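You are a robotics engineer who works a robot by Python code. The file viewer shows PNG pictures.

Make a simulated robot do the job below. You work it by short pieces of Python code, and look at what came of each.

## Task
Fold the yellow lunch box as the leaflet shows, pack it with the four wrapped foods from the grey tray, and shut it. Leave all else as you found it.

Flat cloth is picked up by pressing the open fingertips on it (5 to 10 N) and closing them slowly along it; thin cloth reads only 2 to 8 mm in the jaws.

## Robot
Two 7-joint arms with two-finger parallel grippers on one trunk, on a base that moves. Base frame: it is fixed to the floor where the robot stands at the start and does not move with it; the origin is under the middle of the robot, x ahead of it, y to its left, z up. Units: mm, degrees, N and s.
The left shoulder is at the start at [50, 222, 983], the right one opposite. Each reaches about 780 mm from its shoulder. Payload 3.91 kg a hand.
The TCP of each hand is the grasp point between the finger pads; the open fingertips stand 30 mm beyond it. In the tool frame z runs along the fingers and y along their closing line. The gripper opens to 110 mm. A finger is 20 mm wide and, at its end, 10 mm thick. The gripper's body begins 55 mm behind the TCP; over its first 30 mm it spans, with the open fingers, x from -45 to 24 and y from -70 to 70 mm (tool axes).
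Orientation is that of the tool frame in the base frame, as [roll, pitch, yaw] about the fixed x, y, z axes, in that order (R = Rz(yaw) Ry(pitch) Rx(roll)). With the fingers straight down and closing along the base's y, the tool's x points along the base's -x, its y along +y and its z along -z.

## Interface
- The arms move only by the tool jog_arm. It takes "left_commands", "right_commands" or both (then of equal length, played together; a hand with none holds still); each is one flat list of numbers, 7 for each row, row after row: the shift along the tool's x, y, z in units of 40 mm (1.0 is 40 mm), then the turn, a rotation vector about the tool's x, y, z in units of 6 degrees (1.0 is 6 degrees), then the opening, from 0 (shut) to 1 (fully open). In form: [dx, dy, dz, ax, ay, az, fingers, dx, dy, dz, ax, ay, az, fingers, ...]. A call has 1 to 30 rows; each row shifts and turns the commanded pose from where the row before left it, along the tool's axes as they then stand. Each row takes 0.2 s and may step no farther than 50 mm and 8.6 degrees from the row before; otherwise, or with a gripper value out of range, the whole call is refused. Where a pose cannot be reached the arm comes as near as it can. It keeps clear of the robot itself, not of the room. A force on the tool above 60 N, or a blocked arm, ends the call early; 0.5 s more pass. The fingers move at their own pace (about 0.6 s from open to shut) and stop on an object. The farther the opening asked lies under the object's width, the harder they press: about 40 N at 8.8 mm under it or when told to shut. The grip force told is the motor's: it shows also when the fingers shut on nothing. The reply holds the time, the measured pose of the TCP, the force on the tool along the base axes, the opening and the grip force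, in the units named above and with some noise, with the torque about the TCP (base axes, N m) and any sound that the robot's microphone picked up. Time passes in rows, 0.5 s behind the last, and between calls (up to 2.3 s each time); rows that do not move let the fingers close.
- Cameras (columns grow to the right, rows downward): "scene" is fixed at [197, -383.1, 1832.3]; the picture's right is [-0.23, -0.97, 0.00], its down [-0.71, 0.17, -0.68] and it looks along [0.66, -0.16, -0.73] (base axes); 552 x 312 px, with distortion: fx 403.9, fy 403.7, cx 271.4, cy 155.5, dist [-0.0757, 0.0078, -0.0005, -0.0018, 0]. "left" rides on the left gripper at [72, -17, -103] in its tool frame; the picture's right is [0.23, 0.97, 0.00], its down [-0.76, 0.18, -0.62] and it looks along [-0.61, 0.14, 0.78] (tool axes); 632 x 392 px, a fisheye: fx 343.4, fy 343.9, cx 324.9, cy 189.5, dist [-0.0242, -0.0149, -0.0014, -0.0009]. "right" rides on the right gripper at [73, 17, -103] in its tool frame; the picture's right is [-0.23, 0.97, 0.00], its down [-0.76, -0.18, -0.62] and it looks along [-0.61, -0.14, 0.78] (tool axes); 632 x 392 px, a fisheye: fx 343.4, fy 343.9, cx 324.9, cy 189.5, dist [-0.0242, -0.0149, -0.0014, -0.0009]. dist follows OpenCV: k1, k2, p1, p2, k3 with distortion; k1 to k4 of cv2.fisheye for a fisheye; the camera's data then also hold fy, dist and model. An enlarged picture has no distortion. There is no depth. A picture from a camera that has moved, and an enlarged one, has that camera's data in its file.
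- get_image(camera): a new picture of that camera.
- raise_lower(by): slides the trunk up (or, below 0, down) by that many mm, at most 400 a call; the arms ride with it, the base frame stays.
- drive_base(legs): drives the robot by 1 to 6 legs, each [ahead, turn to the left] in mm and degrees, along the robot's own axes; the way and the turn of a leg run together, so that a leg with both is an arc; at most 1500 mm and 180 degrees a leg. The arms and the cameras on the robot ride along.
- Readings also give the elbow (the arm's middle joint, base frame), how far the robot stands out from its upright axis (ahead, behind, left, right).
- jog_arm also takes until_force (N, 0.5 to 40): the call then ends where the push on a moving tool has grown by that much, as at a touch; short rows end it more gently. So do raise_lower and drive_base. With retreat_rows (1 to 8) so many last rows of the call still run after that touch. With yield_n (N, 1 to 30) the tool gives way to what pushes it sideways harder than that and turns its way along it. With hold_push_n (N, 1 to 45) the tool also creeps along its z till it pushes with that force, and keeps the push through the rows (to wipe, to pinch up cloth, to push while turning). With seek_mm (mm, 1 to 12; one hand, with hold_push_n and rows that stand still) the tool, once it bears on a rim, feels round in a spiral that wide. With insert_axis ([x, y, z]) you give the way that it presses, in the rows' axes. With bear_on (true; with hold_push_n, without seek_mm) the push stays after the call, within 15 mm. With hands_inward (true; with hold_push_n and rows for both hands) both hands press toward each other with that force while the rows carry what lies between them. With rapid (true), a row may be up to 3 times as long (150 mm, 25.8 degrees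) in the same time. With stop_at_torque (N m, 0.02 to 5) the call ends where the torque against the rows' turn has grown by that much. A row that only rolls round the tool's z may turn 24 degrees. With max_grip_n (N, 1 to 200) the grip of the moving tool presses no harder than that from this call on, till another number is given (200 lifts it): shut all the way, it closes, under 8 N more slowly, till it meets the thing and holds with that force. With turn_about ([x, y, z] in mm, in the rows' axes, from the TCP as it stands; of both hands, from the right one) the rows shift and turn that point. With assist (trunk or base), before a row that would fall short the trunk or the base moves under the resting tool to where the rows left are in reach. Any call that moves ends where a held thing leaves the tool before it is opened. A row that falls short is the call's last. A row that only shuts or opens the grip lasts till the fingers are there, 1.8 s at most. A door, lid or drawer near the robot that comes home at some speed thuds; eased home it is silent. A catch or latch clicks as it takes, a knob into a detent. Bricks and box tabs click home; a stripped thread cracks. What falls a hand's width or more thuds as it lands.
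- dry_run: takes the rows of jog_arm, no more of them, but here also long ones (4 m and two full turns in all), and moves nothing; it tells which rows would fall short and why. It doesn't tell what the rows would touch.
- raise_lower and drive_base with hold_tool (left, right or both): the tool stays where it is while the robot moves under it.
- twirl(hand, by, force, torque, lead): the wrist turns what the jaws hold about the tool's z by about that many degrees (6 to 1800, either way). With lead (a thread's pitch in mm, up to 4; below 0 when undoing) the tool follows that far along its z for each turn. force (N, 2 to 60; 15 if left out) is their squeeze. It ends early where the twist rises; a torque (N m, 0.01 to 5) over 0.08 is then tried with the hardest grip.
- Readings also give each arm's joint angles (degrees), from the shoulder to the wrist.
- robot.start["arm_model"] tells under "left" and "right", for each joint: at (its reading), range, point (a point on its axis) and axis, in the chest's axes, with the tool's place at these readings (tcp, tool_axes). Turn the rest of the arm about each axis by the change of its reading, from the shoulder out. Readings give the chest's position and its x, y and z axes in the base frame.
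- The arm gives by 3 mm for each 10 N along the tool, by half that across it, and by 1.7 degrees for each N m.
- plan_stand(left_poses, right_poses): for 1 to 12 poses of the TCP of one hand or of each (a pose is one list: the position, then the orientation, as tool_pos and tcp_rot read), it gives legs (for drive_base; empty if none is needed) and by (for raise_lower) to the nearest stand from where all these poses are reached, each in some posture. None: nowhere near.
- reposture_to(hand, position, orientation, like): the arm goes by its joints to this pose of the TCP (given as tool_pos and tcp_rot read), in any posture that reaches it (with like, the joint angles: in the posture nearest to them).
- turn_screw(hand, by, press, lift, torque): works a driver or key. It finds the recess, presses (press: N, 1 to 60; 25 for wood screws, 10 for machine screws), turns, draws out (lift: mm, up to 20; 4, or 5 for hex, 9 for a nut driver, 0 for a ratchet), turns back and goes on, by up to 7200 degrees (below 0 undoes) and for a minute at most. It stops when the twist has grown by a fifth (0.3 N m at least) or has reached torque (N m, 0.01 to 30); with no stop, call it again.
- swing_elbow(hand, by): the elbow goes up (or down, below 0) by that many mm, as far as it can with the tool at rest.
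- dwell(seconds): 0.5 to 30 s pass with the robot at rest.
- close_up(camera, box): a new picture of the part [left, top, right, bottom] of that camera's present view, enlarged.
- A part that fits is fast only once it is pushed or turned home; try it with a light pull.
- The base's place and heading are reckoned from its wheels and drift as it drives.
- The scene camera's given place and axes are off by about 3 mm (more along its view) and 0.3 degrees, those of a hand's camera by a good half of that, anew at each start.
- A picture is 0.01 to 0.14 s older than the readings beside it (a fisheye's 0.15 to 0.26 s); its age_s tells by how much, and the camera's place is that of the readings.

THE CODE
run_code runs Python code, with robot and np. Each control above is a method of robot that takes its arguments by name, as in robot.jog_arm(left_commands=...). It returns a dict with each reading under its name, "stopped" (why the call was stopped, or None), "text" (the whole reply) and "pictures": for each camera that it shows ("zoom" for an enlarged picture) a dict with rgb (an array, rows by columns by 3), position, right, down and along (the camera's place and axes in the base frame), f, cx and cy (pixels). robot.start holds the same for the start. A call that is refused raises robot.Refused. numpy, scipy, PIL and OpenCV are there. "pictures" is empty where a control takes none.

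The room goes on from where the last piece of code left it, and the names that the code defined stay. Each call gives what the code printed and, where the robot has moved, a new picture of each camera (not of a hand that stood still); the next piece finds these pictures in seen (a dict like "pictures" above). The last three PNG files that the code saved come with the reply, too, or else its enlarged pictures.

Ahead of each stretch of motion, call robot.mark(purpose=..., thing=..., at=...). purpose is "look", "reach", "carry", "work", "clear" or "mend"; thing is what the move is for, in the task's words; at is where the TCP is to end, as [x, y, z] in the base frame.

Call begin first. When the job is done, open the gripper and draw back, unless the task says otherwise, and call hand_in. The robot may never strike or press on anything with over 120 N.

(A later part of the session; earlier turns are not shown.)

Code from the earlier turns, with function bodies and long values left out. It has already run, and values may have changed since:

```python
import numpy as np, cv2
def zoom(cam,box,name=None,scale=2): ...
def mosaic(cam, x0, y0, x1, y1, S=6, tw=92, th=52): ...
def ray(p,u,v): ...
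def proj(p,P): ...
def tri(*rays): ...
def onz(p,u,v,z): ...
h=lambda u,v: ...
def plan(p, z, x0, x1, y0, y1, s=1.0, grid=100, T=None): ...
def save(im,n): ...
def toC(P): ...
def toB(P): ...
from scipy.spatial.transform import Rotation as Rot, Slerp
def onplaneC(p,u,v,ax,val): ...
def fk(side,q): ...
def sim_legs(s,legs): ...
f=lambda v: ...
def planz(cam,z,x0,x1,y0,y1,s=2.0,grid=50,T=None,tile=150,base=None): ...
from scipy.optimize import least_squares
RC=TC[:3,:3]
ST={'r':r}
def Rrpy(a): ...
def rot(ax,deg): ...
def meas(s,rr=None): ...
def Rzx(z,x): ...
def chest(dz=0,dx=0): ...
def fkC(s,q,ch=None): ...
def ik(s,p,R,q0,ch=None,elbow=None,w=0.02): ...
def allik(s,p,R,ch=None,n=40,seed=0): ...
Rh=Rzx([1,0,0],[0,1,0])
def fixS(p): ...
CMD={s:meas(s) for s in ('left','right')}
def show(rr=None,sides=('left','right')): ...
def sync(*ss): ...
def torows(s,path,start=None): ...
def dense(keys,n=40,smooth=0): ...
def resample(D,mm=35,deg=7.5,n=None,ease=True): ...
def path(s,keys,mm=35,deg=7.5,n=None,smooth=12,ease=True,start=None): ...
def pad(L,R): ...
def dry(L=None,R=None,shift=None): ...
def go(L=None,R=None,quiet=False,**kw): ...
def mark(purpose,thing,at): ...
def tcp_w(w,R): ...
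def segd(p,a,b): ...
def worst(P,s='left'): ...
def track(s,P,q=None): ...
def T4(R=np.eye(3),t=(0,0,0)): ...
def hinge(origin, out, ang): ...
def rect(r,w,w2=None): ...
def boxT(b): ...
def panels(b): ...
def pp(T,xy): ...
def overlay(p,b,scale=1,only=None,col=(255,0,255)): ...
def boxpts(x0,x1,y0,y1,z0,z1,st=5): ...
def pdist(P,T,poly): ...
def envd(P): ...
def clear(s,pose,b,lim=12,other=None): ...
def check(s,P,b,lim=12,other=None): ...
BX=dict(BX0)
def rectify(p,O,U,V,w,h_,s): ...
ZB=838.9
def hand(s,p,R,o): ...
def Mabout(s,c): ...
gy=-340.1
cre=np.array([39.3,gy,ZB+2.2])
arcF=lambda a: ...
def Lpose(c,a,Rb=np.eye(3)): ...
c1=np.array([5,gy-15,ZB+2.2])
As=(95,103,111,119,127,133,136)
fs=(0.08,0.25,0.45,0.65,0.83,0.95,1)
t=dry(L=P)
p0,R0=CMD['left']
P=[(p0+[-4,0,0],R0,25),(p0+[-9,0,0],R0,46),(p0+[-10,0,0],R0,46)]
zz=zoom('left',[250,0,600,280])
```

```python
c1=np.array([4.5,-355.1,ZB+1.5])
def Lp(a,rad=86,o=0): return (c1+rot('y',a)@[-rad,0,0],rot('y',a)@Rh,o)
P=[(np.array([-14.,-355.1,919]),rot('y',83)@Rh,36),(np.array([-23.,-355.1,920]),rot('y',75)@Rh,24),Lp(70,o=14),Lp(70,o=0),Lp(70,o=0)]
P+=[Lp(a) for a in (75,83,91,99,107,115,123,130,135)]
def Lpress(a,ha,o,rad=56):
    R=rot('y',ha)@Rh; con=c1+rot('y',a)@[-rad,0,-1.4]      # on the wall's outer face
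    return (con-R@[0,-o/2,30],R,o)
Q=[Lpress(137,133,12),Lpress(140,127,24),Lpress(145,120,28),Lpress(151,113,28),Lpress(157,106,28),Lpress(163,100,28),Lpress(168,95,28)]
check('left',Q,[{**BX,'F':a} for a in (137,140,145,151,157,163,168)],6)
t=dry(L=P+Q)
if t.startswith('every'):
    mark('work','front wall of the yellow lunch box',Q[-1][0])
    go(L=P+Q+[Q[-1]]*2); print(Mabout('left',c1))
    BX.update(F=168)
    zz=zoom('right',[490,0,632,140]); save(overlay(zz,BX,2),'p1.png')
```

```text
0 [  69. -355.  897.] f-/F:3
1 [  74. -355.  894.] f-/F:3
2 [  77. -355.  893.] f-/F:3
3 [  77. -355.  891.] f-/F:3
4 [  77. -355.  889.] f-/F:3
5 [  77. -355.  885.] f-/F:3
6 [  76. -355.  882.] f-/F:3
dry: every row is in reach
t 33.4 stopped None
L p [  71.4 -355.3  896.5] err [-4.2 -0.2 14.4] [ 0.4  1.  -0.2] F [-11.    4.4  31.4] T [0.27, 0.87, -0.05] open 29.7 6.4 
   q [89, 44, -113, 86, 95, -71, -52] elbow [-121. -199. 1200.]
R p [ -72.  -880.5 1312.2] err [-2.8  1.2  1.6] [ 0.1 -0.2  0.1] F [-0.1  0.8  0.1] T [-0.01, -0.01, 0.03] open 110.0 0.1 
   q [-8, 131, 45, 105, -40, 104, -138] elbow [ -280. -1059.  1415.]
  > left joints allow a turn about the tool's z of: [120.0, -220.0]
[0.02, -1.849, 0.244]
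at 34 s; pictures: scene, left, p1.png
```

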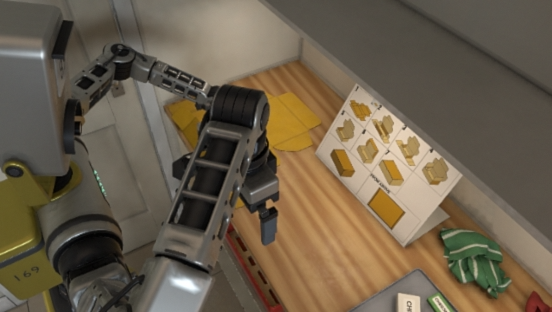

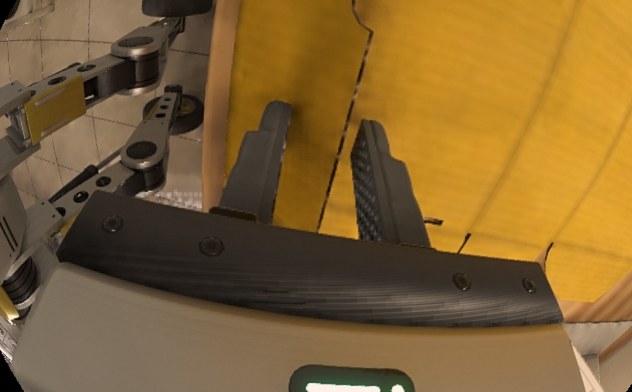

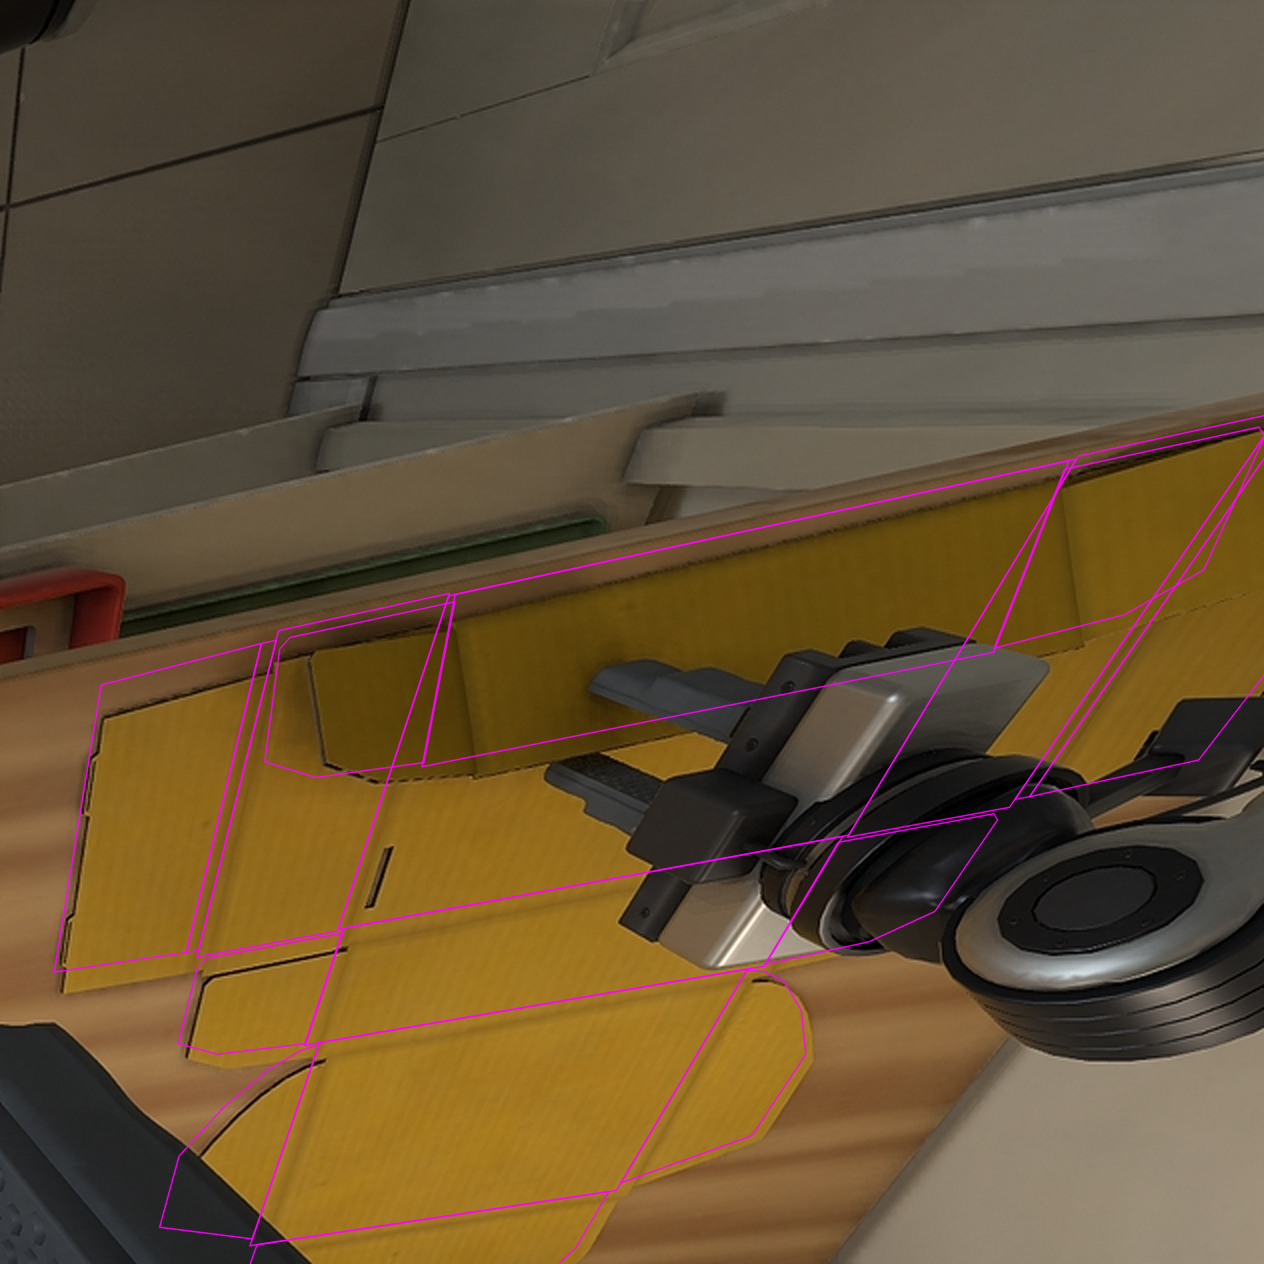

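```python
ZS150=zz
c1=np.array([16.,-355.1,ZB+1.5])
Q=[Lpress(148,95,30,50),Lpress(135,93,40,50),Lpress(118,91,50,52),Lpress(100,90,56,52),Lpress(84,90,60,52),Lpress(70,90,60,54),Lpress(64,90,60,55)]
mark('clear','front wall of the yellow lunch box',Q[-1][0])
go(L=Q+[Q[-1]]*2)
BX.update(F=78,x=96)
zl=zoom('left',[220,0,600,280]); save(overlay(zl,BX,2),'p2.png')
zr=zoom('right',[490,0,632,140]); save(overlay(zr,BX,2),'p1.png')
```

```text
t 36.7 stopped None
L p [  19.9 -353.9  921.3] err [-0.7  1.2  2.1] [ 0.1 -0.  -0.4] F [-0.2  1.4 -0.2] T [-0.01, -0.01, 0.0] open 59.4 0.1 
   q [95, 56, -116, 108, 86, -69, -40] elbow [-166. -161. 1216.]
R p [ -68.7 -881.2 1312.5] err [0.5 0.5 1.9] [ 0.1  0.1 -0.1] F [ 0.1 -0.2 -0.4] T [-0.01, -0.01, 0.0] open 110.0 0.1 
   q [-8, 132, 45, 105, -40, 104, -138] elbow [ -280. -1059.  1415.]
  > left joints allow a turn about the tool's z of: [130.0, -210.0]
at 37 s; pictures: scene, left, p2.png, p1.png
```

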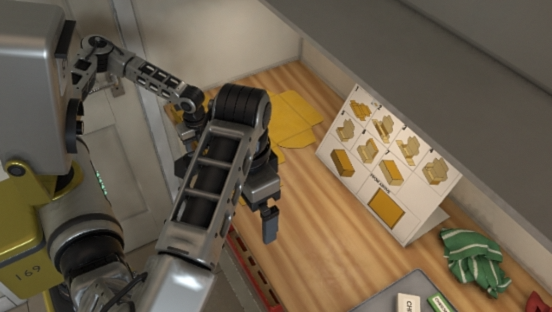

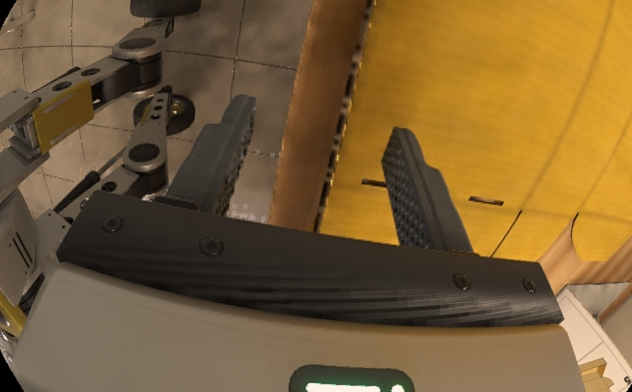

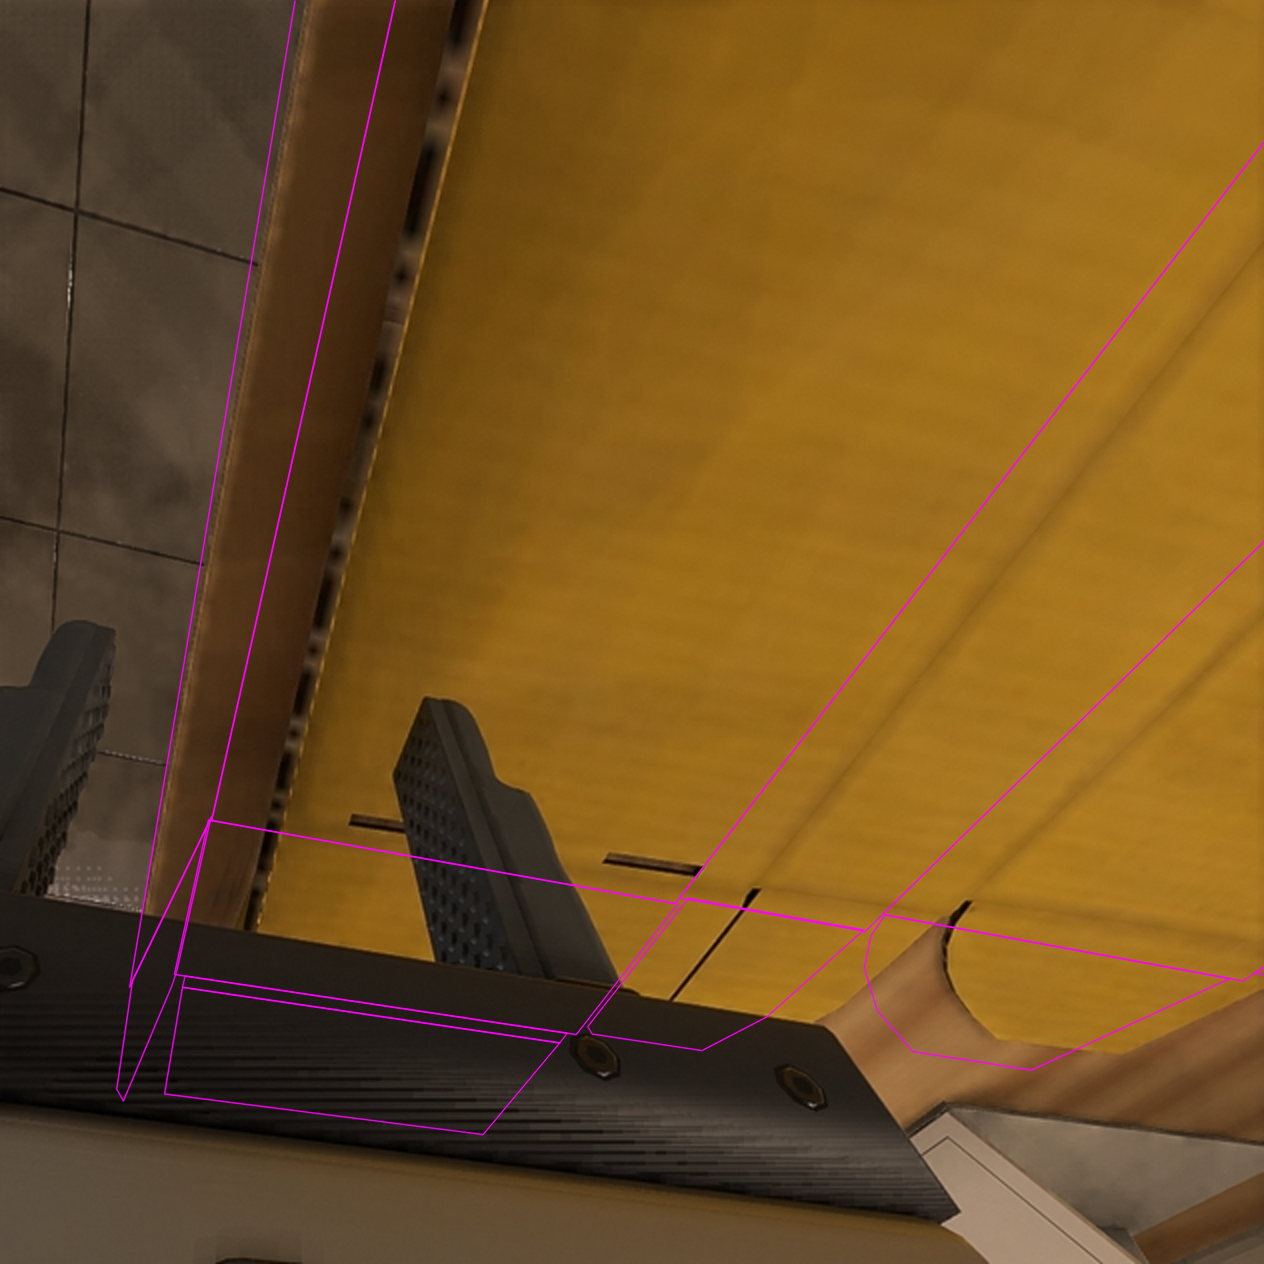

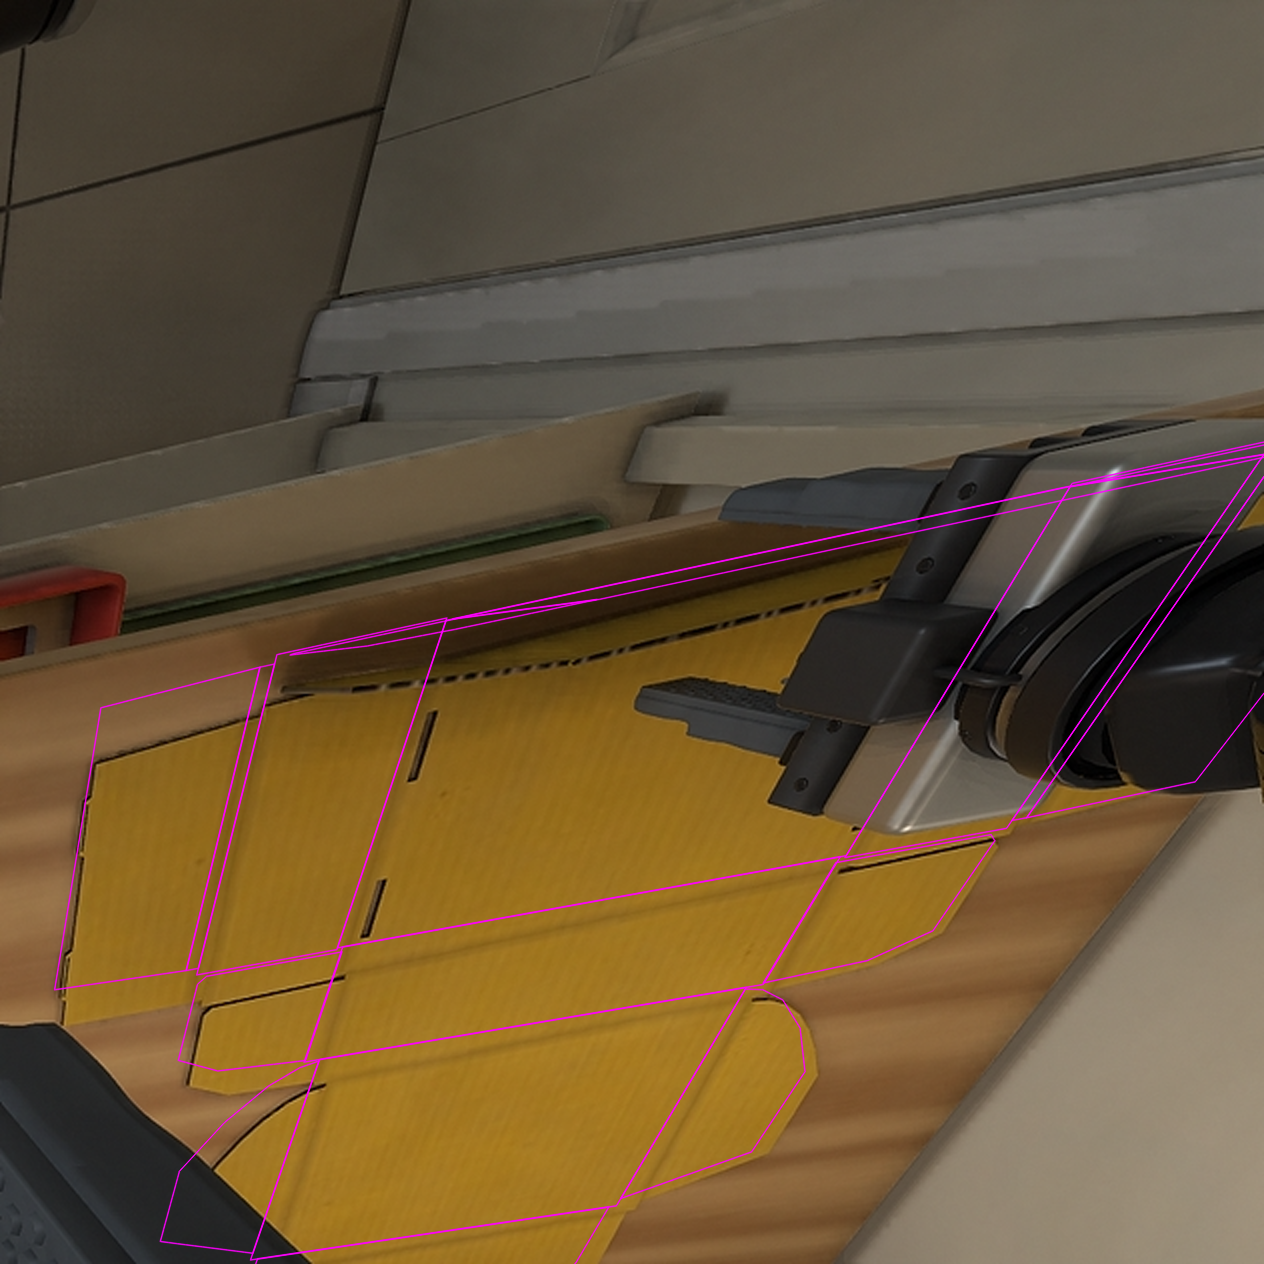

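```python
def fit(b,keys,obs,sc=2,prior=None,verbose=True):
    """obs: (pic,(u,v) in scaled picture,panel,point or (point,point) edge[,dz])"""
    def res(x):
        bb={**b,**dict(zip(keys,x))}; PN=panels(bb); e=[]
        for ob in obs:
            p,uv,n,ft=ob[:4]; dz=ob[4] if len(ob)>4 else 0
            s_=p.get('sc',sc); o,d=ray(p,(uv[0]+.5)/s_-.5,(uv[1]+.5)/s_-.5); o=toC(o); d=d@RC
            T=PN[n][0]; V=pp(T,ft)+T[:3,2]*dz
            if len(V)==1: e+=list(np.cross(V[0]-o,d))
            else:
                m=np.cross(V[1]-V[0],d); e.append((V[0]-o)@m/np.linalg.norm(m))
        e+=[(x[i]-b[k])*0.01 for i,k in enumerate(keys)]
        return np.array(e)
    o=least_squares(res,[b[k] for k in keys]); out={**b,**{k:float(v) for k,v in zip(keys,o.x)}}
    if verbose: print({k:round(out[k],1) for k in keys},'rms',round(float(np.sqrt((o.fun[:-len(keys)]**2).mean())),2),'max',round(float(np.abs(o.fun).max()),1))
    return out
Ftop=((73.3,-100),(73.3,100))
obs=[(zl,(757,889),'base',(80,-122),1),(zl,(968,902),'lid',(1,-113),1),(zl,(604,858),'base',(25,-117),0),(zl,(351,820),'base',(-58.5,-117),0),
(zr,(343,978),'base',(80,-122),1),(zr,(840,871),'base',(80,122),1),(zr,(325,1085),'lid',(1,-113),1),(zr,(96,764),'iR',(71.5,-74),1),
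(zl,(465,15),'F',Ftop),(zl,(402,275),'F',Ftop),(zl,(258,910),'F',Ftop),(zr,(580,660),'F',Ftop),(zr,(880,582),'F',Ftop)]
BX=fit(BX,['x','y','yaw','F'],obs)
save(overlay(zl,BX,2),'p2.png')
b150=fit({**BX,'F':150},['x','y','yaw','F'],[(ZS150,(346,949),'base',(80,-122),1),(ZS150,(324,1060),'lid',(1,-113),1),(ZS150,(105,717),'iR',(71.5,-74),1),(ZS150,(755,980),'lid',(1,113),1),(ZS150,(474,776),'F',(73.3,121.5),-1),(ZS150,(1083,645),'F',(73.3,-121.5),-1)])
```

```text
{'x': 111.8, 'y': -291.6, 'yaw': 2.4, 'F': 79.9} rms 1.22 max 2.9
{'x': 94.4, 'y': -292.5, 'yaw': 1.1, 'F': 144.5} rms 0.55 max 1.4
at 37 s; pictures: p2.png
```

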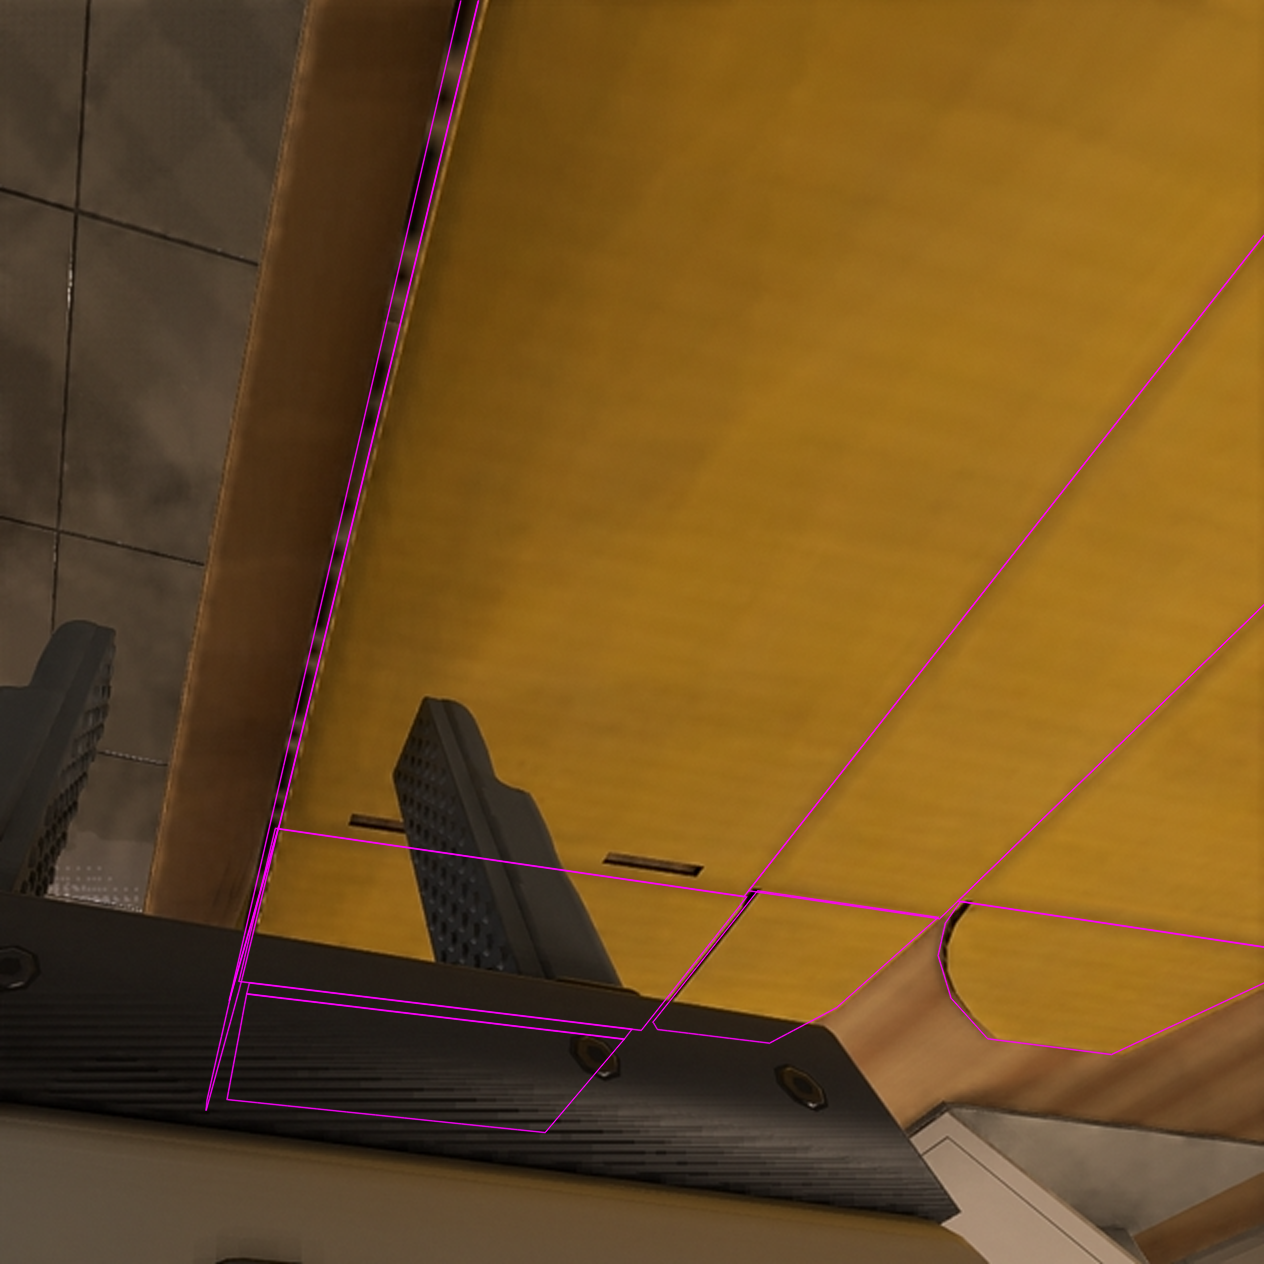

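```python
def Lgrip(b,yb=62,rad=65,o=0):
    T=panels(b)['F'][0]   # F frame: x radial, y = -Y_b, z inner normal
    R=Rzx(-T[:3,0],-T[:3,1]); return (pp(T,(rad,-yb))[0],R,o)
def Rear(b,al=12,flip=False,s=50,r_=42,o=0,back=0):
    T=panels(b)['eBR'][0]  # x along the ear, y = radial
    z=-(T[:3,0]*np.cos(np.radians(al))+T[:3,1]*np.sin(np.radians(al)))
    R=Rzx(z,T[:3,1]*(-1 if flip else 1)); return (pp(T,(s,r_))[0]-z*(30+back),R,o)
def rolled(b,roll):
    # lift so that the left ears' lower corners just touch
    return {**b,'roll':-roll,'z':ZB+192*np.sin(np.radians(roll))}
BW={**BX,'x':52,'y':-362,'yaw':0,'F':80}
B1=rolled(BW,11)
ch=chest(-146)
seq=[{**B1,'B':a,'F':80-10*np.clip((a-90)/50,0,1),'eBR':-15*np.clip((a-80)/60,0,1)} for a in (0,20,45,70,90,115,141)]
for b in seq:
    l=Lgrip(b); 
    for fl in (False,True):
        rr_=Rear(b,flip=fl)
        print(b['B'],fl,len(allik('right',rr_[0],rr_[1],ch,n=8)),[c for c in clear('right',rr_,b,8,l) if 'eBR' not in c])
    print('   L',len(allik('left',l[0],l[1],ch,n=8)),[c for c in clear('left',l,b,8) if '/F' not in c])
print({n:round(pp(T,poly)[:,2].min()-ZB,1) for n,(T,poly) in panels(B1).items()})
print({n:envd(pp(T,poly))['leaflet'] for n,(T,poly) in panels(BW).items() if n in('dR','lid','tuck')},[pp(*panels(BW)[n])[[0,1,2,3,4,5,6]] for n in ('dR','tuck')])
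```

```text
0 False 4 []
0 True 6 []
   L 6 []
20 False 2 []
20 True 4 []
   L 6 []
45 False 2 []
45 True 2 []
   L 6 []
70 False 2 []
70 True 2 []
   L 6 []
90 False 3 []
90 True 3 []
   L 6 []
115 False 2 ['body/iR:0']
115 True 3 []
   L 6 []
141 False 2 ['body/iR:0']
141 True 4 ['body/iR:2']
   L 3 ['body/lid:0', 'body/tuck:0', 'cam/tuck:7', 'wrist/tuck:1']
{'base': np.float64(12.9), 'F': np.float64(13.5), 'B': np.float64(13.5), 'eFL': np.float64(2.9), 'eFR': np.float64(62.6), 'eBL': np.float64(-0.8), 'eBR': np.float64(59.7), 'lid': np.float64(15.1), 'tuck': np.float64(15.9), 'dL': np.float64(2.8), 'dR': np.float64(58.2), 'sL': np.float64(-1.1), 'tL': np.float64(-2.3), 'iL': np.float64(-16.0), 'sR': np.float64(60.3), 'tR': np.float64(74.4), 'iR': np.float64(75.6)}
{'lid': np.float64(999.0), 'tuck': np.float64(999.0), 'dR': np.float64(26.504999999999992)} [array([[ 205.5, -475. ,  838.9],
       [ 208. , -485. ,  838.9],
       [ 217.5, -500. ,  838.9],
       [ 239.5, -520. ,  838.9],
       [ 272.5, -539.5,  838.9],
       [ 330.5, -539.5,  838.9],
       [ 354. , -475. ,  838.9]]), array([[ 360. , -470.5,  838.9],
       [ 408. , -470.5,  838.9],
       [ 422. , -464.5,  838.9],
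       [ 428. , -450.5,  838.9],
       [ 428. , -273.5,  838.9],
       [ 422. , -259.5,  838.9],
       [ 408. , -253.5,  838.9]])]
at 37 s; pictures: none, as the robot has not moved
```

```python
mark('reach','back wall of the yellow lunch box',CMD['left'][0])
ST['r']=robot.raise_lower(by=-145,hold_tool='left'); sync(); show(); print(chest()[0],ST['r']['stands out'])
for fl in (True,False):
    pre=Rear(B1,flip=fl,o=50,back=60); g=Rear(B1,flip=fl,o=30)
    for via in ([None] if fl else [90,-90]):
        keys=[] if via is None else [(np.array([60,-760,1060.]),rot('x',35)@rot('z',via)@CMD['right'][1],70)]
        P=path('right',keys+[pre,g],n=14)
        P+=[Rear({**B1,'B':a,'eBR':-15*np.clip((a-80)/60,0,1)},flip=fl) for a in np.linspace(10,141,16)]
        print(fl,via); dry(R=P)
```

```text
t 39.5 stopped None
L p [  20.2 -354.   921.8] err [0. 0. 0.] [0. 0. 0.] F [ 0.7  0.  -0.1] T [0.02, 0.01, -0.01] open 59.4 0.0 
   q [111, 59, -107, 111, 100, -87, -42] elbow [-188. -151. 1124.]
R p [ -68.7 -880.9 1166.5] err [0. 0. 0.] [0. 0. 0.] F [ 0.1  0.4 -0.7] T [-0.02, -0.02, 0.03] open 110.0 0.1 
   q [-8, 131, 45, 105, -40, 104, -138] elbow [ -278. -1060.  1273.]
[-383.3 -627.5 1068.6] [467.0, 293.0, 536.0, 511.0]
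True None
dry: right hand would fall short: row 9, 10, 11, 12, 13, 14, 15, 16, 17, 18, 19, 20, 21, 22, 23, 24, 25, 26, 27, 28, 29, 30 (row 9: joint 1, 7 at its end (1 is at the shoulder); short by 8.0 mm and 1.0 degrees; another posture of the arm reaches the last pose; with assist the robot looks for a place from which the rows are in reach)
False 90
dry: right hand would fall short: row 5, 6, 7, 8, 9, 10, 11, 12, 13, 14, 15, 16, 17, 18, 19, 20, 21, 22, 23, 24, 25, 26, 27, 28, 29, 30 (row 5: joint 1, 7 at its end (1 is at the shoulder); short by 33.0 mm and 15.0 degrees; another posture of the arm reaches the last pose; with assist the robot looks for a place from which the rows are in reach)
False -90
dry: right hand would fall short: row 10, 11, 12, 13, 14, 15, 16, 17, 18, 19, 20, 21, 22, 23, 24, 25, 26, 27, 28, 29, 30 (row 10: joint 1, 2 at its end (1 is at the shoulder); short by 27.0 mm and 11.0 degrees; another posture of the arm reaches the last pose; with assist the robot looks for a place from which the rows are in reach)
at 40 s; pictures: scene, right
```

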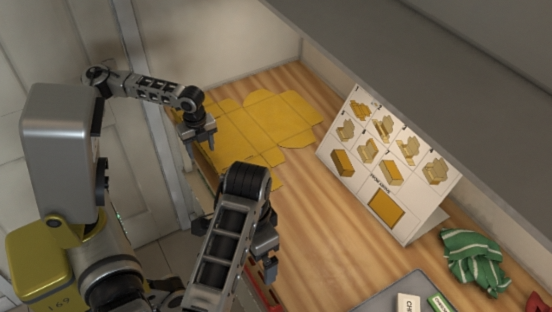

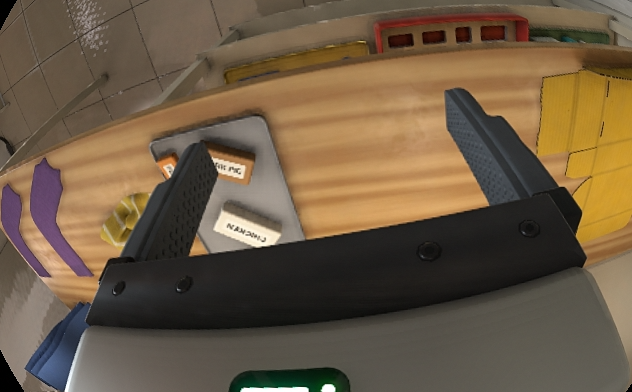

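```python
def trackq(s,P,q,w=0.05):
    out=[]
    for p,R,o in P:
        q,e,J=ik(s,p,R,q,w=w); out.append((q,e,J[3]))
    return out
q_now=np.array(ST['r']['right_joint angles'])
pre=Rear(B1,flip=True,o=50,back=70)
roll=[Rear(B1,flip=True)]+[Rear({**B1,'B':a,'eBR':-15*np.clip((a-80)/60,0,1)},flip=True) for a in np.linspace(10,141,10)]
free=(pre[0]+[-50,-30,70],rot('x',-15)@pre[1],50); print(pre[0],free[0])
sol=allik('right',free[0],free[1],n=30,seed=1)
for q,e in sorted(sol,key=lambda a:a[0][0]):
    tr=trackq('right',[pre]+roll,q)
    pts=[fkC('right',q_now+(q-q_now)*t) for t in np.linspace(0,1,21)]
    a,b=pts[0][0],pts[-1][0]
    print(np.round(q).astype(int).tolist(),np.round(e),'maxerr',round(max(t[1] for t in tr),1),'end',np.round(tr[-1][0]).astype(int).tolist(),'dev',round(max(segd(p[0],a,b) for p in pts)),'zmin',round(min(p[0][2] for p in pts)),'xmax',round(max(p[0][0] for p in pts)))
```

```text
[ 194.8 -625.9  926.8] [ 144.8 -655.9  996.8]
[59, -4, 4, 66, 69, -115, 34] [ -64. -822.  931.] maxerr 0.2 end [47, -4, -20, 86, 65, -91, -94] dev 456 zmin 943 xmax 278
[59, 5, -10, 66, -97, 106, -144] [ -62. -863.  933.] maxerr 76.7 end [121, 11, -141, 86, -144, -35, -161] dev 246 zmin 962 xmax 153
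[60, 9, -17, 66, 91, -102, 37] [ -61. -883.  939.] maxerr 0.2 end [52, 6, -32, 86, 77, -80, -91] dev 429 zmin 963 xmax 284
[61, 11, -20, 66, -87, 100, -143] [ -61. -890.  941.] maxerr 76.7 end [121, 11, -141, 86, -144, -35, -161] dev 235 zmin 969 xmax 152
[61, 11, -20, 66, -87, 100, -143] [ -61. -891.  941.] maxerr 76.7 end [121, 11, -141, 86, -144, -35, -161] dev 235 zmin 969 xmax 152
[62, 13, -24, 66, -83, 97, -144] [ -60. -901.  946.] maxerr 76.7 end [121, 11, -141, 86, -144, -35, -161] dev 231 zmin 972 xmax 152
[62, 13, -24, 66, -83, 97, -144] [ -60. -902.  947.] maxerr 76.7 end [121, 11, -141, 86, -144, -35, -161] dev 231 zmin 972 xmax 152
[62, 14, -26, 66, 99, -96, 36] [ -60. -906.  949.] maxerr 0.2 end [54, 10, -37, 86, 81, -76, -90] dev 419 zmin 970 xmax 285
[68, 22, -43, 66, 113, -87, 33] [ -59. -940.  976.] maxerr 0.2 end [59, 15, -46, 86, 89, -68, -89] dev 403 zmin 977 xmax 286
[71, 25, -50, 66, 119, -83, 32] [ -59. -951.  990.] maxerr 0.2 end [62, 17, -51, 86, 93, -65, -89] dev 397 zmin 979 xmax 287
[80, 30, -70, 66, -44, 75, -155] [ -58. -972. 1031.] maxerr 76.7 end [121, 11, -141, 86, -144, -35, -161] dev 194 zmin 997 xmax 147
[87, 31, -83, 66, -33, 71, -160] [ -59. -978. 1059.] maxerr 76.7 end [121, 11, -141, 86, -144, -35, -161] dev 183 zmin 997 xmax 145
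[114, 22, -137, 66, 18, 68, 172] [ -63. -940. 1171.] maxerr 0.2 end [104, 23, -113, 86, -18, 31, 58] dev 137 zmin 997 xmax 145
[114, 22, -137, 66, 18, 68, 172] [ -63. -940. 1171.] maxerr 0.2 end [104, 23, -113, 86, -18, 31, 58] dev 137 zmin 997 xmax 145
[114, 22, -137, 66, 18, 68, 172] [ -63. -940. 1171.] maxerr 0.2 end [104, 23, -113, 86, -18, 31, 58] dev 137 zmin 997 xmax 145
[114, 22, -137, 66, 18, 68, 172] [ -63. -940. 1171.] maxerr 0.2 end [104, 23, -113, 86, -18, 31, 58] dev 137 zmin 997 xmax 145
[114, 22, -137, 66, 18, 68, 172] [ -63. -940. 1171.] maxerr 0.2 end [104, 23, -113, 86, -18, 31, 58] dev 137 zmin 997 xmax 145
[118, -21, 146, 66, 96, 106, 148] [ -73. -745. 1185.] maxerr 84.7 end [104, -23, 147, 41, 99, 97, 20] dev 507 zmin 778 xmax 145
at 40 s; pictures: none, as the robot has not moved
```

```python
g=np.random.default_rng(0); res=[]
ts=np.linspace(0,1,13)
for i in range(2500):
    q=np.array([g.uniform(35,95),g.uniform(5,70),g.uniform(-90,10),g.uniform(55,125),g.uniform(0,110),g.uniform(-90,-15),g.uniform(-40,60)])
    p,R,J=fkC('right',q)
    if not(40<p[0]<220 and -820<p[1]<-640 and 990<p[2]<1130): continue
    pts=[fkC('right',q_now+(q-q_now)*t)[0] for t in ts]
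    dev=max(segd(x,pts[0],pts[-1]) for x in pts); an=np.degrees(Rot.from_matrix(R@pre[1].T).magnitude())
    res.append((dev,an,q,p,R,max(x[0] for x in pts),min(x[2] for x in pts),max(x[2] for x in pts)))
res.sort(key=lambda a:a[0]+1.0*a[1]); print(len(res))
for d,an,q,p,R,xm,zm,zM in res[:10]: print(round(d),round(an),np.round(q).astype(int).tolist(),np.round(p),np.round(R[:,2],2).tolist(),round(xm),round(zm),round(zM))
```

```text
84
133 86 [36, 48, -22, 124, 66, -26, 29] [ 106. -744. 1104.] [0.65, 0.74, 0.16] 120 1104 1255
160 72 [42, 44, -40, 114, 71, -22, 26] [ 132. -690. 1019.] [0.59, 0.81, 0.02] 160 1019 1230
109 127 [48, 51, -39, 119, 6, -40, 40] [ 186. -805. 1082.] [0.95, 0.3, 0.1] 186 1082 1202
138 104 [45, 52, -31, 123, 38, -43, 34] [ 152. -785. 1072.] [0.87, 0.49, -0.08] 156 1072 1242
127 121 [88, 66, -84, 122, 49, -31, 9] [ 134. -765. 1024.] [0.76, 0.57, -0.32] 143 1024 1217
151 101 [78, 51, -62, 121, 54, -37, 30] [ 112. -675. 1103.] [0.66, 0.73, -0.16] 132 1103 1258
125 127 [47, 43, -30, 122, 8, -53, 34] [ 173. -808. 1120.] [0.97, 0.21, 0.12] 173 1120 1236
128 127 [67, 51, -60, 112, 7, -41, 45] [ 213. -780. 1076.] [0.95, 0.32, 0.02] 213 1076 1201
179 76 [82, 49, -72, 113, 88, -24, 18] [ 107. -643. 1068.] [0.43, 0.88, -0.21] 154 1068 1273
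127 131 [55, 36, -50, 118, 11, -32, 21] [ 144. -650. 1092.] [0.75, 0.65, 0.16] 157 1092 1182
at 40 s; pictures: none, as the robot has not moved
```

```python
def repost(s,p,R,like=None):
    kw=dict(hand=s,position=[float(x) for x in toB(p)],orientation=[float(x) for x in Rot.from_matrix(RC@R).as_euler('xyz',degrees=True)])
    if like is not None: kw['like']=[float(x) for x in like]
    ST['r']=robot.reposture_to(**kw); CMD[s]=(np.array(p,float),R); show()
qt=np.array([40,42,-36,114,72,-28,26.]); p,R,J=fkC('right',qt); print(p,np.round(R,2).tolist())
pts=[fkC('right',q_now+(qt-q_now)*t) for t in np.linspace(0,1,11)]
for x in pts: print(np.round(x[0]),np.round(x[2][3]),np.round(x[2][5]))
mark('reach','back wall of the yellow lunch box',p)
try: repost('right',p,R,qt)
except robot.Refused as e: print('refused',e)
```

```text
[ 131.9 -689.6 1012.3] [[-0.49, -0.65, 0.58], [0.31, 0.49, 0.81], [-0.81, 0.58, -0.04]]
[ -69. -882. 1167.] [ -278. -1061.  1272.] [ -69. -882. 1357.]
[ -63. -865. 1164.] [ -295. -1092.  1237.] [ -67. -945. 1336.]
[ -50. -853. 1180.] [ -306. -1117.  1196.] [ -65. -998. 1303.]
[ -28. -856. 1208.] [ -310. -1134.  1152.] [  -60. -1036.  1260.]
[   2. -877. 1232.] [ -306. -1143.  1105.] [  -52. -1058.  1211.]
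[  40. -906. 1236.] [ -295. -1145.  1059.] [  -38. -1062.  1161.]
[  86. -926. 1214.] [ -278. -1137.  1015.] [  -22. -1047.  1114.]
[ 130. -919. 1168.] [ -254. -1122.   977.] [   -4. -1015.  1074.]
[ 162. -873. 1110.] [ -225. -1099.   944.] [  11. -968. 1045.]
[ 166. -791. 1055.] [ -194. -1070.   920.] [  21. -910. 1026.]
[ 132. -690. 1012.] [ -162. -1034.   904.] [  22. -844. 1019.]
t 43.9 stopped None
L p [  20.1 -353.9  921. ] err [-0.1  0.  -0.8] [0.1 0.1 0. ] F [-0.7 -0.3 -0.3] T [-0.01, 0.0, -0.01] open 59.4 0.0 
   q [111, 59, -107, 111, 100, -87, -42] elbow [-187. -150. 1123.]
R p [ 131.2 -689.2 1012. ] err [-0.8  0.4 -0.3] [0.  0.3 0.1] F [ 0.3 -0.6 -1. ] T [-0.04, 0.02, 0.02] open 110.0 0.0 
   q [65, 55, -69, 114, 58, -8, 54] elbow [ -147. -1073.   996.]
at 44 s; pictures: scene, right
```

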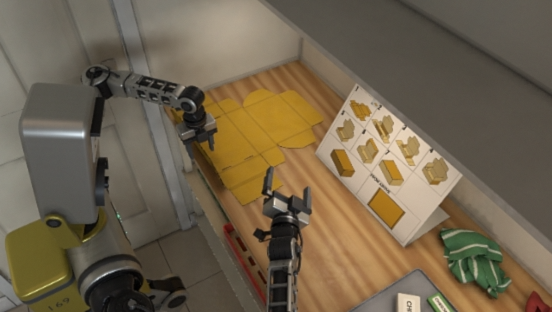

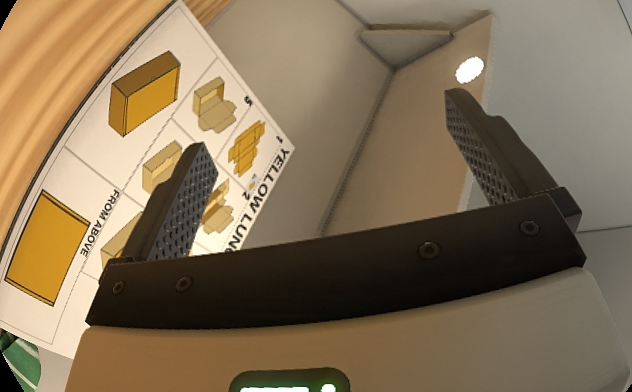

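```python
zl=zoom('left',[220,0,600,280]); save(overlay(zl,BX,2),'p2.png')
g0=Lgrip(BX,o=0); 
PL=path('left',[(g0[0]+[0,-60,8],rot('y',3)@g0[1],45),(g0[0],g0[1],26)],n=6)+[g0,g0]
check('left',PL[:6],BX,6)
def lerpb(a,b,t): return {k:a[k]+(b[k]-a[k])*t for k in a}
ss=lambda t:t*t*(3-2*t)
bs=[]
for t in np.linspace(0,1,11)[1:]:
    b=lerpb(BX,BW,ss(t)); tx=ss(min(1,t*1.35)); b['x']=BX['x']+(BW['x']-BX['x'])*tx; b['yaw']=BX['yaw']*(1-tx)
    ty=ss(np.clip((t-0.15)/0.85,0,1)); b['y']=BX['y']+(BW['y']-BX['y'])*ty
    b=rolled(b,11*ss(np.clip((t-0.3)/0.7,0,1))); b['z']+=1.5; bs.append(b)
B1=bs[-1]
for b in bs:
    V=np.vstack([pp(T,[np.array(a)*(1-f)+np.array(c)*f for a,c in zip(poly,poly[1:]+poly[:1]) for f in np.linspace(0,1,12)]) for n,(T,poly) in panels({**b,'roll':0,'z':ZB}).items() if n in('dR','lid','tuck')])
    print(round(b['x']),round(b['y']),round(np.hypot(np.maximum(358-V[:,0],0),np.maximum(V[:,1]+497,0)).min()),end=' | ')
PL2=[Lgrip(b) for b in bs]
pre=Rear(B1,flip=True,o=60,back=55)
PR=path('right',[(pre[0]+[0,-15,25],pre[1],70),pre],n=10)
print(); print(worst(PL+PL2)); dry(L=PL+PL2,R=[(*CMD['right'],110)]*8+PR)
P=PR+[Rear(B1,flip=True)]+[Rear({**B1,'B':a,'eBR':-15*np.clip((a-80)/60,0,1)},flip=True) for a in np.linspace(10,141,16)]
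dry(R=P)
```

```text
109 -292 38 | 101 -292 36 | 90 -297 29 | 78 -306 18 | 67 -318 12 | 58 -330 17 | 53 -342 18 | 52 -352 15 | 52 -359 13 | 52 -362 11 | 
(-107, 79)
dry: every row is in reach
dry: every row is in reach
at 44 s; pictures: scene, p2.png
```

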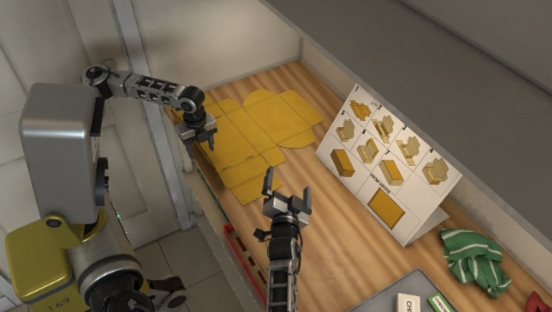

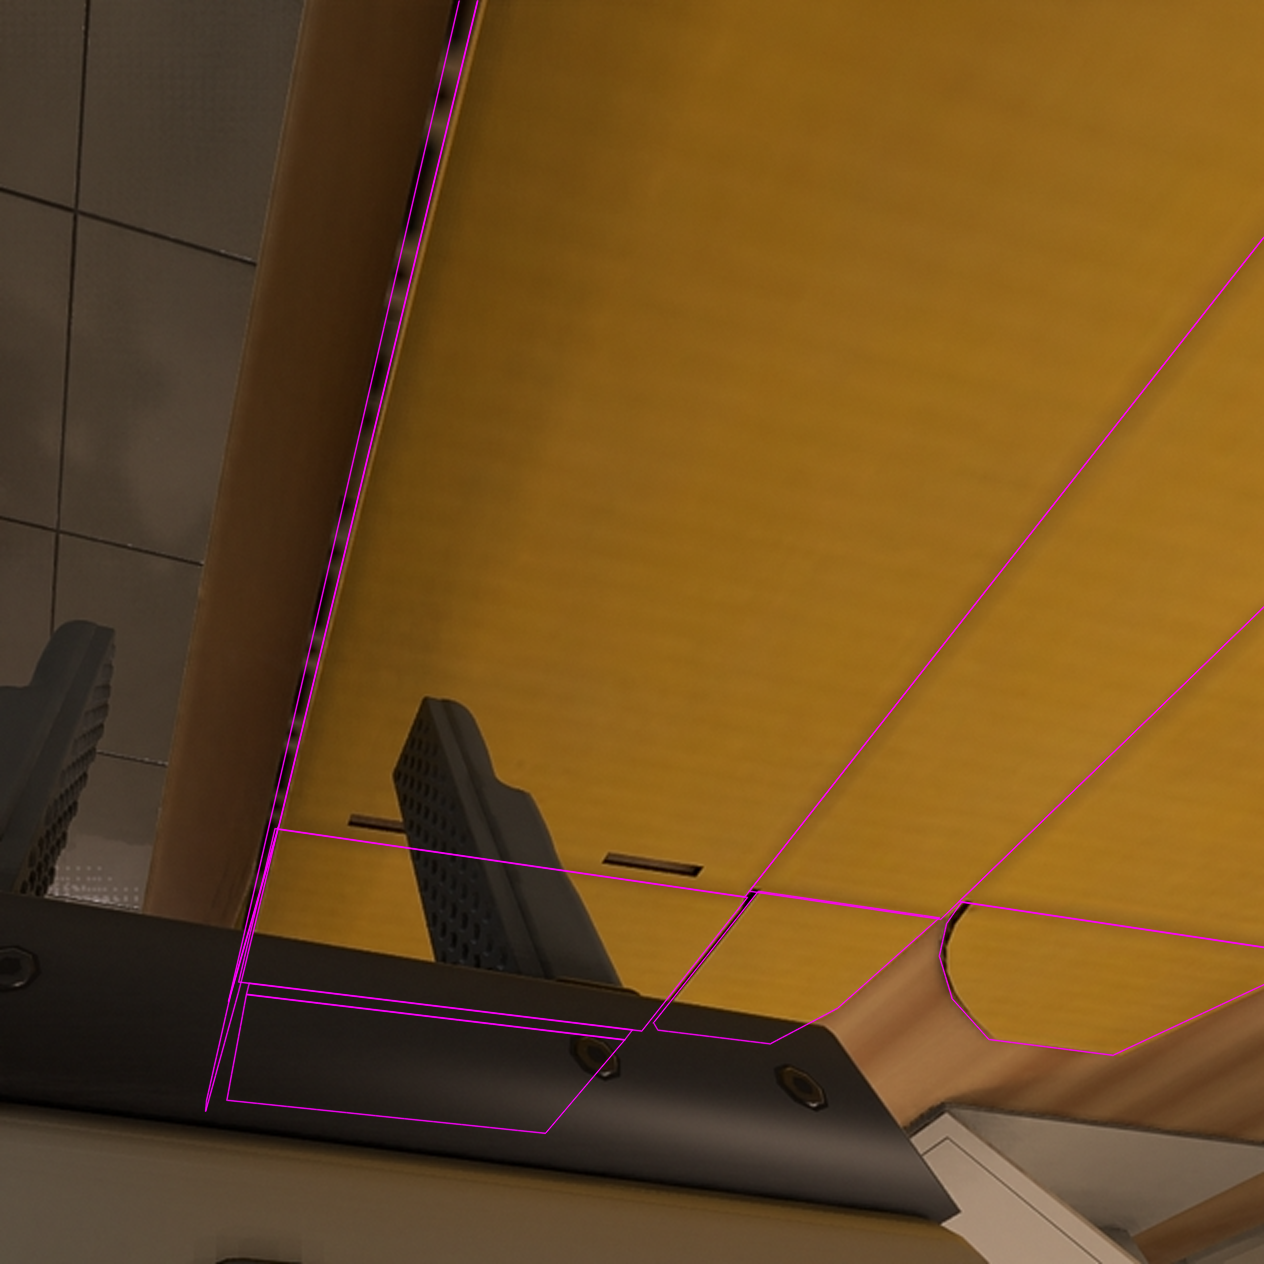

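```python
bs=[]
for t in np.linspace(0,1,11)[1:]:
    b=lerpb(BX,BW,ss(t)); tx=ss(min(1,t*1.45)); b['x']=BX['x']+(BW['x']-BX['x'])*tx; b['yaw']=BX['yaw']*(1-tx)
    ty=ss(np.clip((t-0.22)/0.78,0,1)); b['y']=BX['y']+(BW['y']-BX['y'])*ty
    b=rolled(b,11*ss(np.clip((t-0.25)/0.75,0,1))); b['z']+=1.5; bs.append(b)
PL2=[Lgrip(b) for b in bs]
mark('reach','front wall of the yellow lunch box',g0[0])
go(L=PL)
if 0.5<ST['r']['left_opening']<5:
    mark('carry','yellow lunch box',PL2[-1][0])
    go(L=PL2,R=PR)
    BX=dict(B1)
    zl=zoom('left',[220,0,632,280]); save(overlay(zl,BX,2),'p2.png')
    zr=zoom('right',[130,0,530,280]); save(overlay(zr,BX,2),'p1.png')
    zs=fixS(zoom('scene',[150,80,350,230])); save(overlay(zs,BX,2),'p3.png')
```

```text
t 46.3 stopped None
L p [  16.5 -233.6  904. ] err [-1.3 -0.1  1.1] [ 0.1 -0.3  0.2] F [ 0.6 -0.6  1.9] T [0.03, -0.06, -0.02] open 2.5 40.3 
   q [109, 80, -106, 111, 88, -82, -58] elbow [-278. -113. 1085.]
R p [ 130.9 -689.4 1012.3] err [-1.   0.2  0. ] [-0.1  0.1  0.1] F [-1.3 -0.5  0.3] T [0.01, -0.01, 0.02] open 110.0 0.0 
   q [65, 55, -69, 114, 58, -8, 54] elbow [ -151. -1075.   994.]
  > left joints allow a turn about the tool's z of: [110.0, -230.0]
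t 49.0 stopped None
L p [ -39.6 -288.5  929.2] err [-0.3  0.4  1.2] [0.1 0.1 0.1] F [ 0.6  0.6 -0.6] T [0.18, 0.0, 0.05] open 2.5 39.5 
   q [111, 88, -102, 124, 99, -83, -54] elbow [-317. -106. 1077.]
R p [ 189.8 -610.4  924.3] err [-1.9  1.1 -1.2] [ 0.2 -0.1  0.1] F [-0.1 -0.4  0.4] T [0.0, 0.01, 0.01] open 59.8 0.0 
   q [90, 9, -131, 36, 28, 78, 162] elbow [ -30. -871. 1058.]
  > left joints allow a turn about the tool's z of: [110.0, -220.0]
  > right joints allow a turn about the tool's z of: [10.0, -350.0]
at 49 s; pictures: scene, right, left, p2.png, p1.png, p3.png
```

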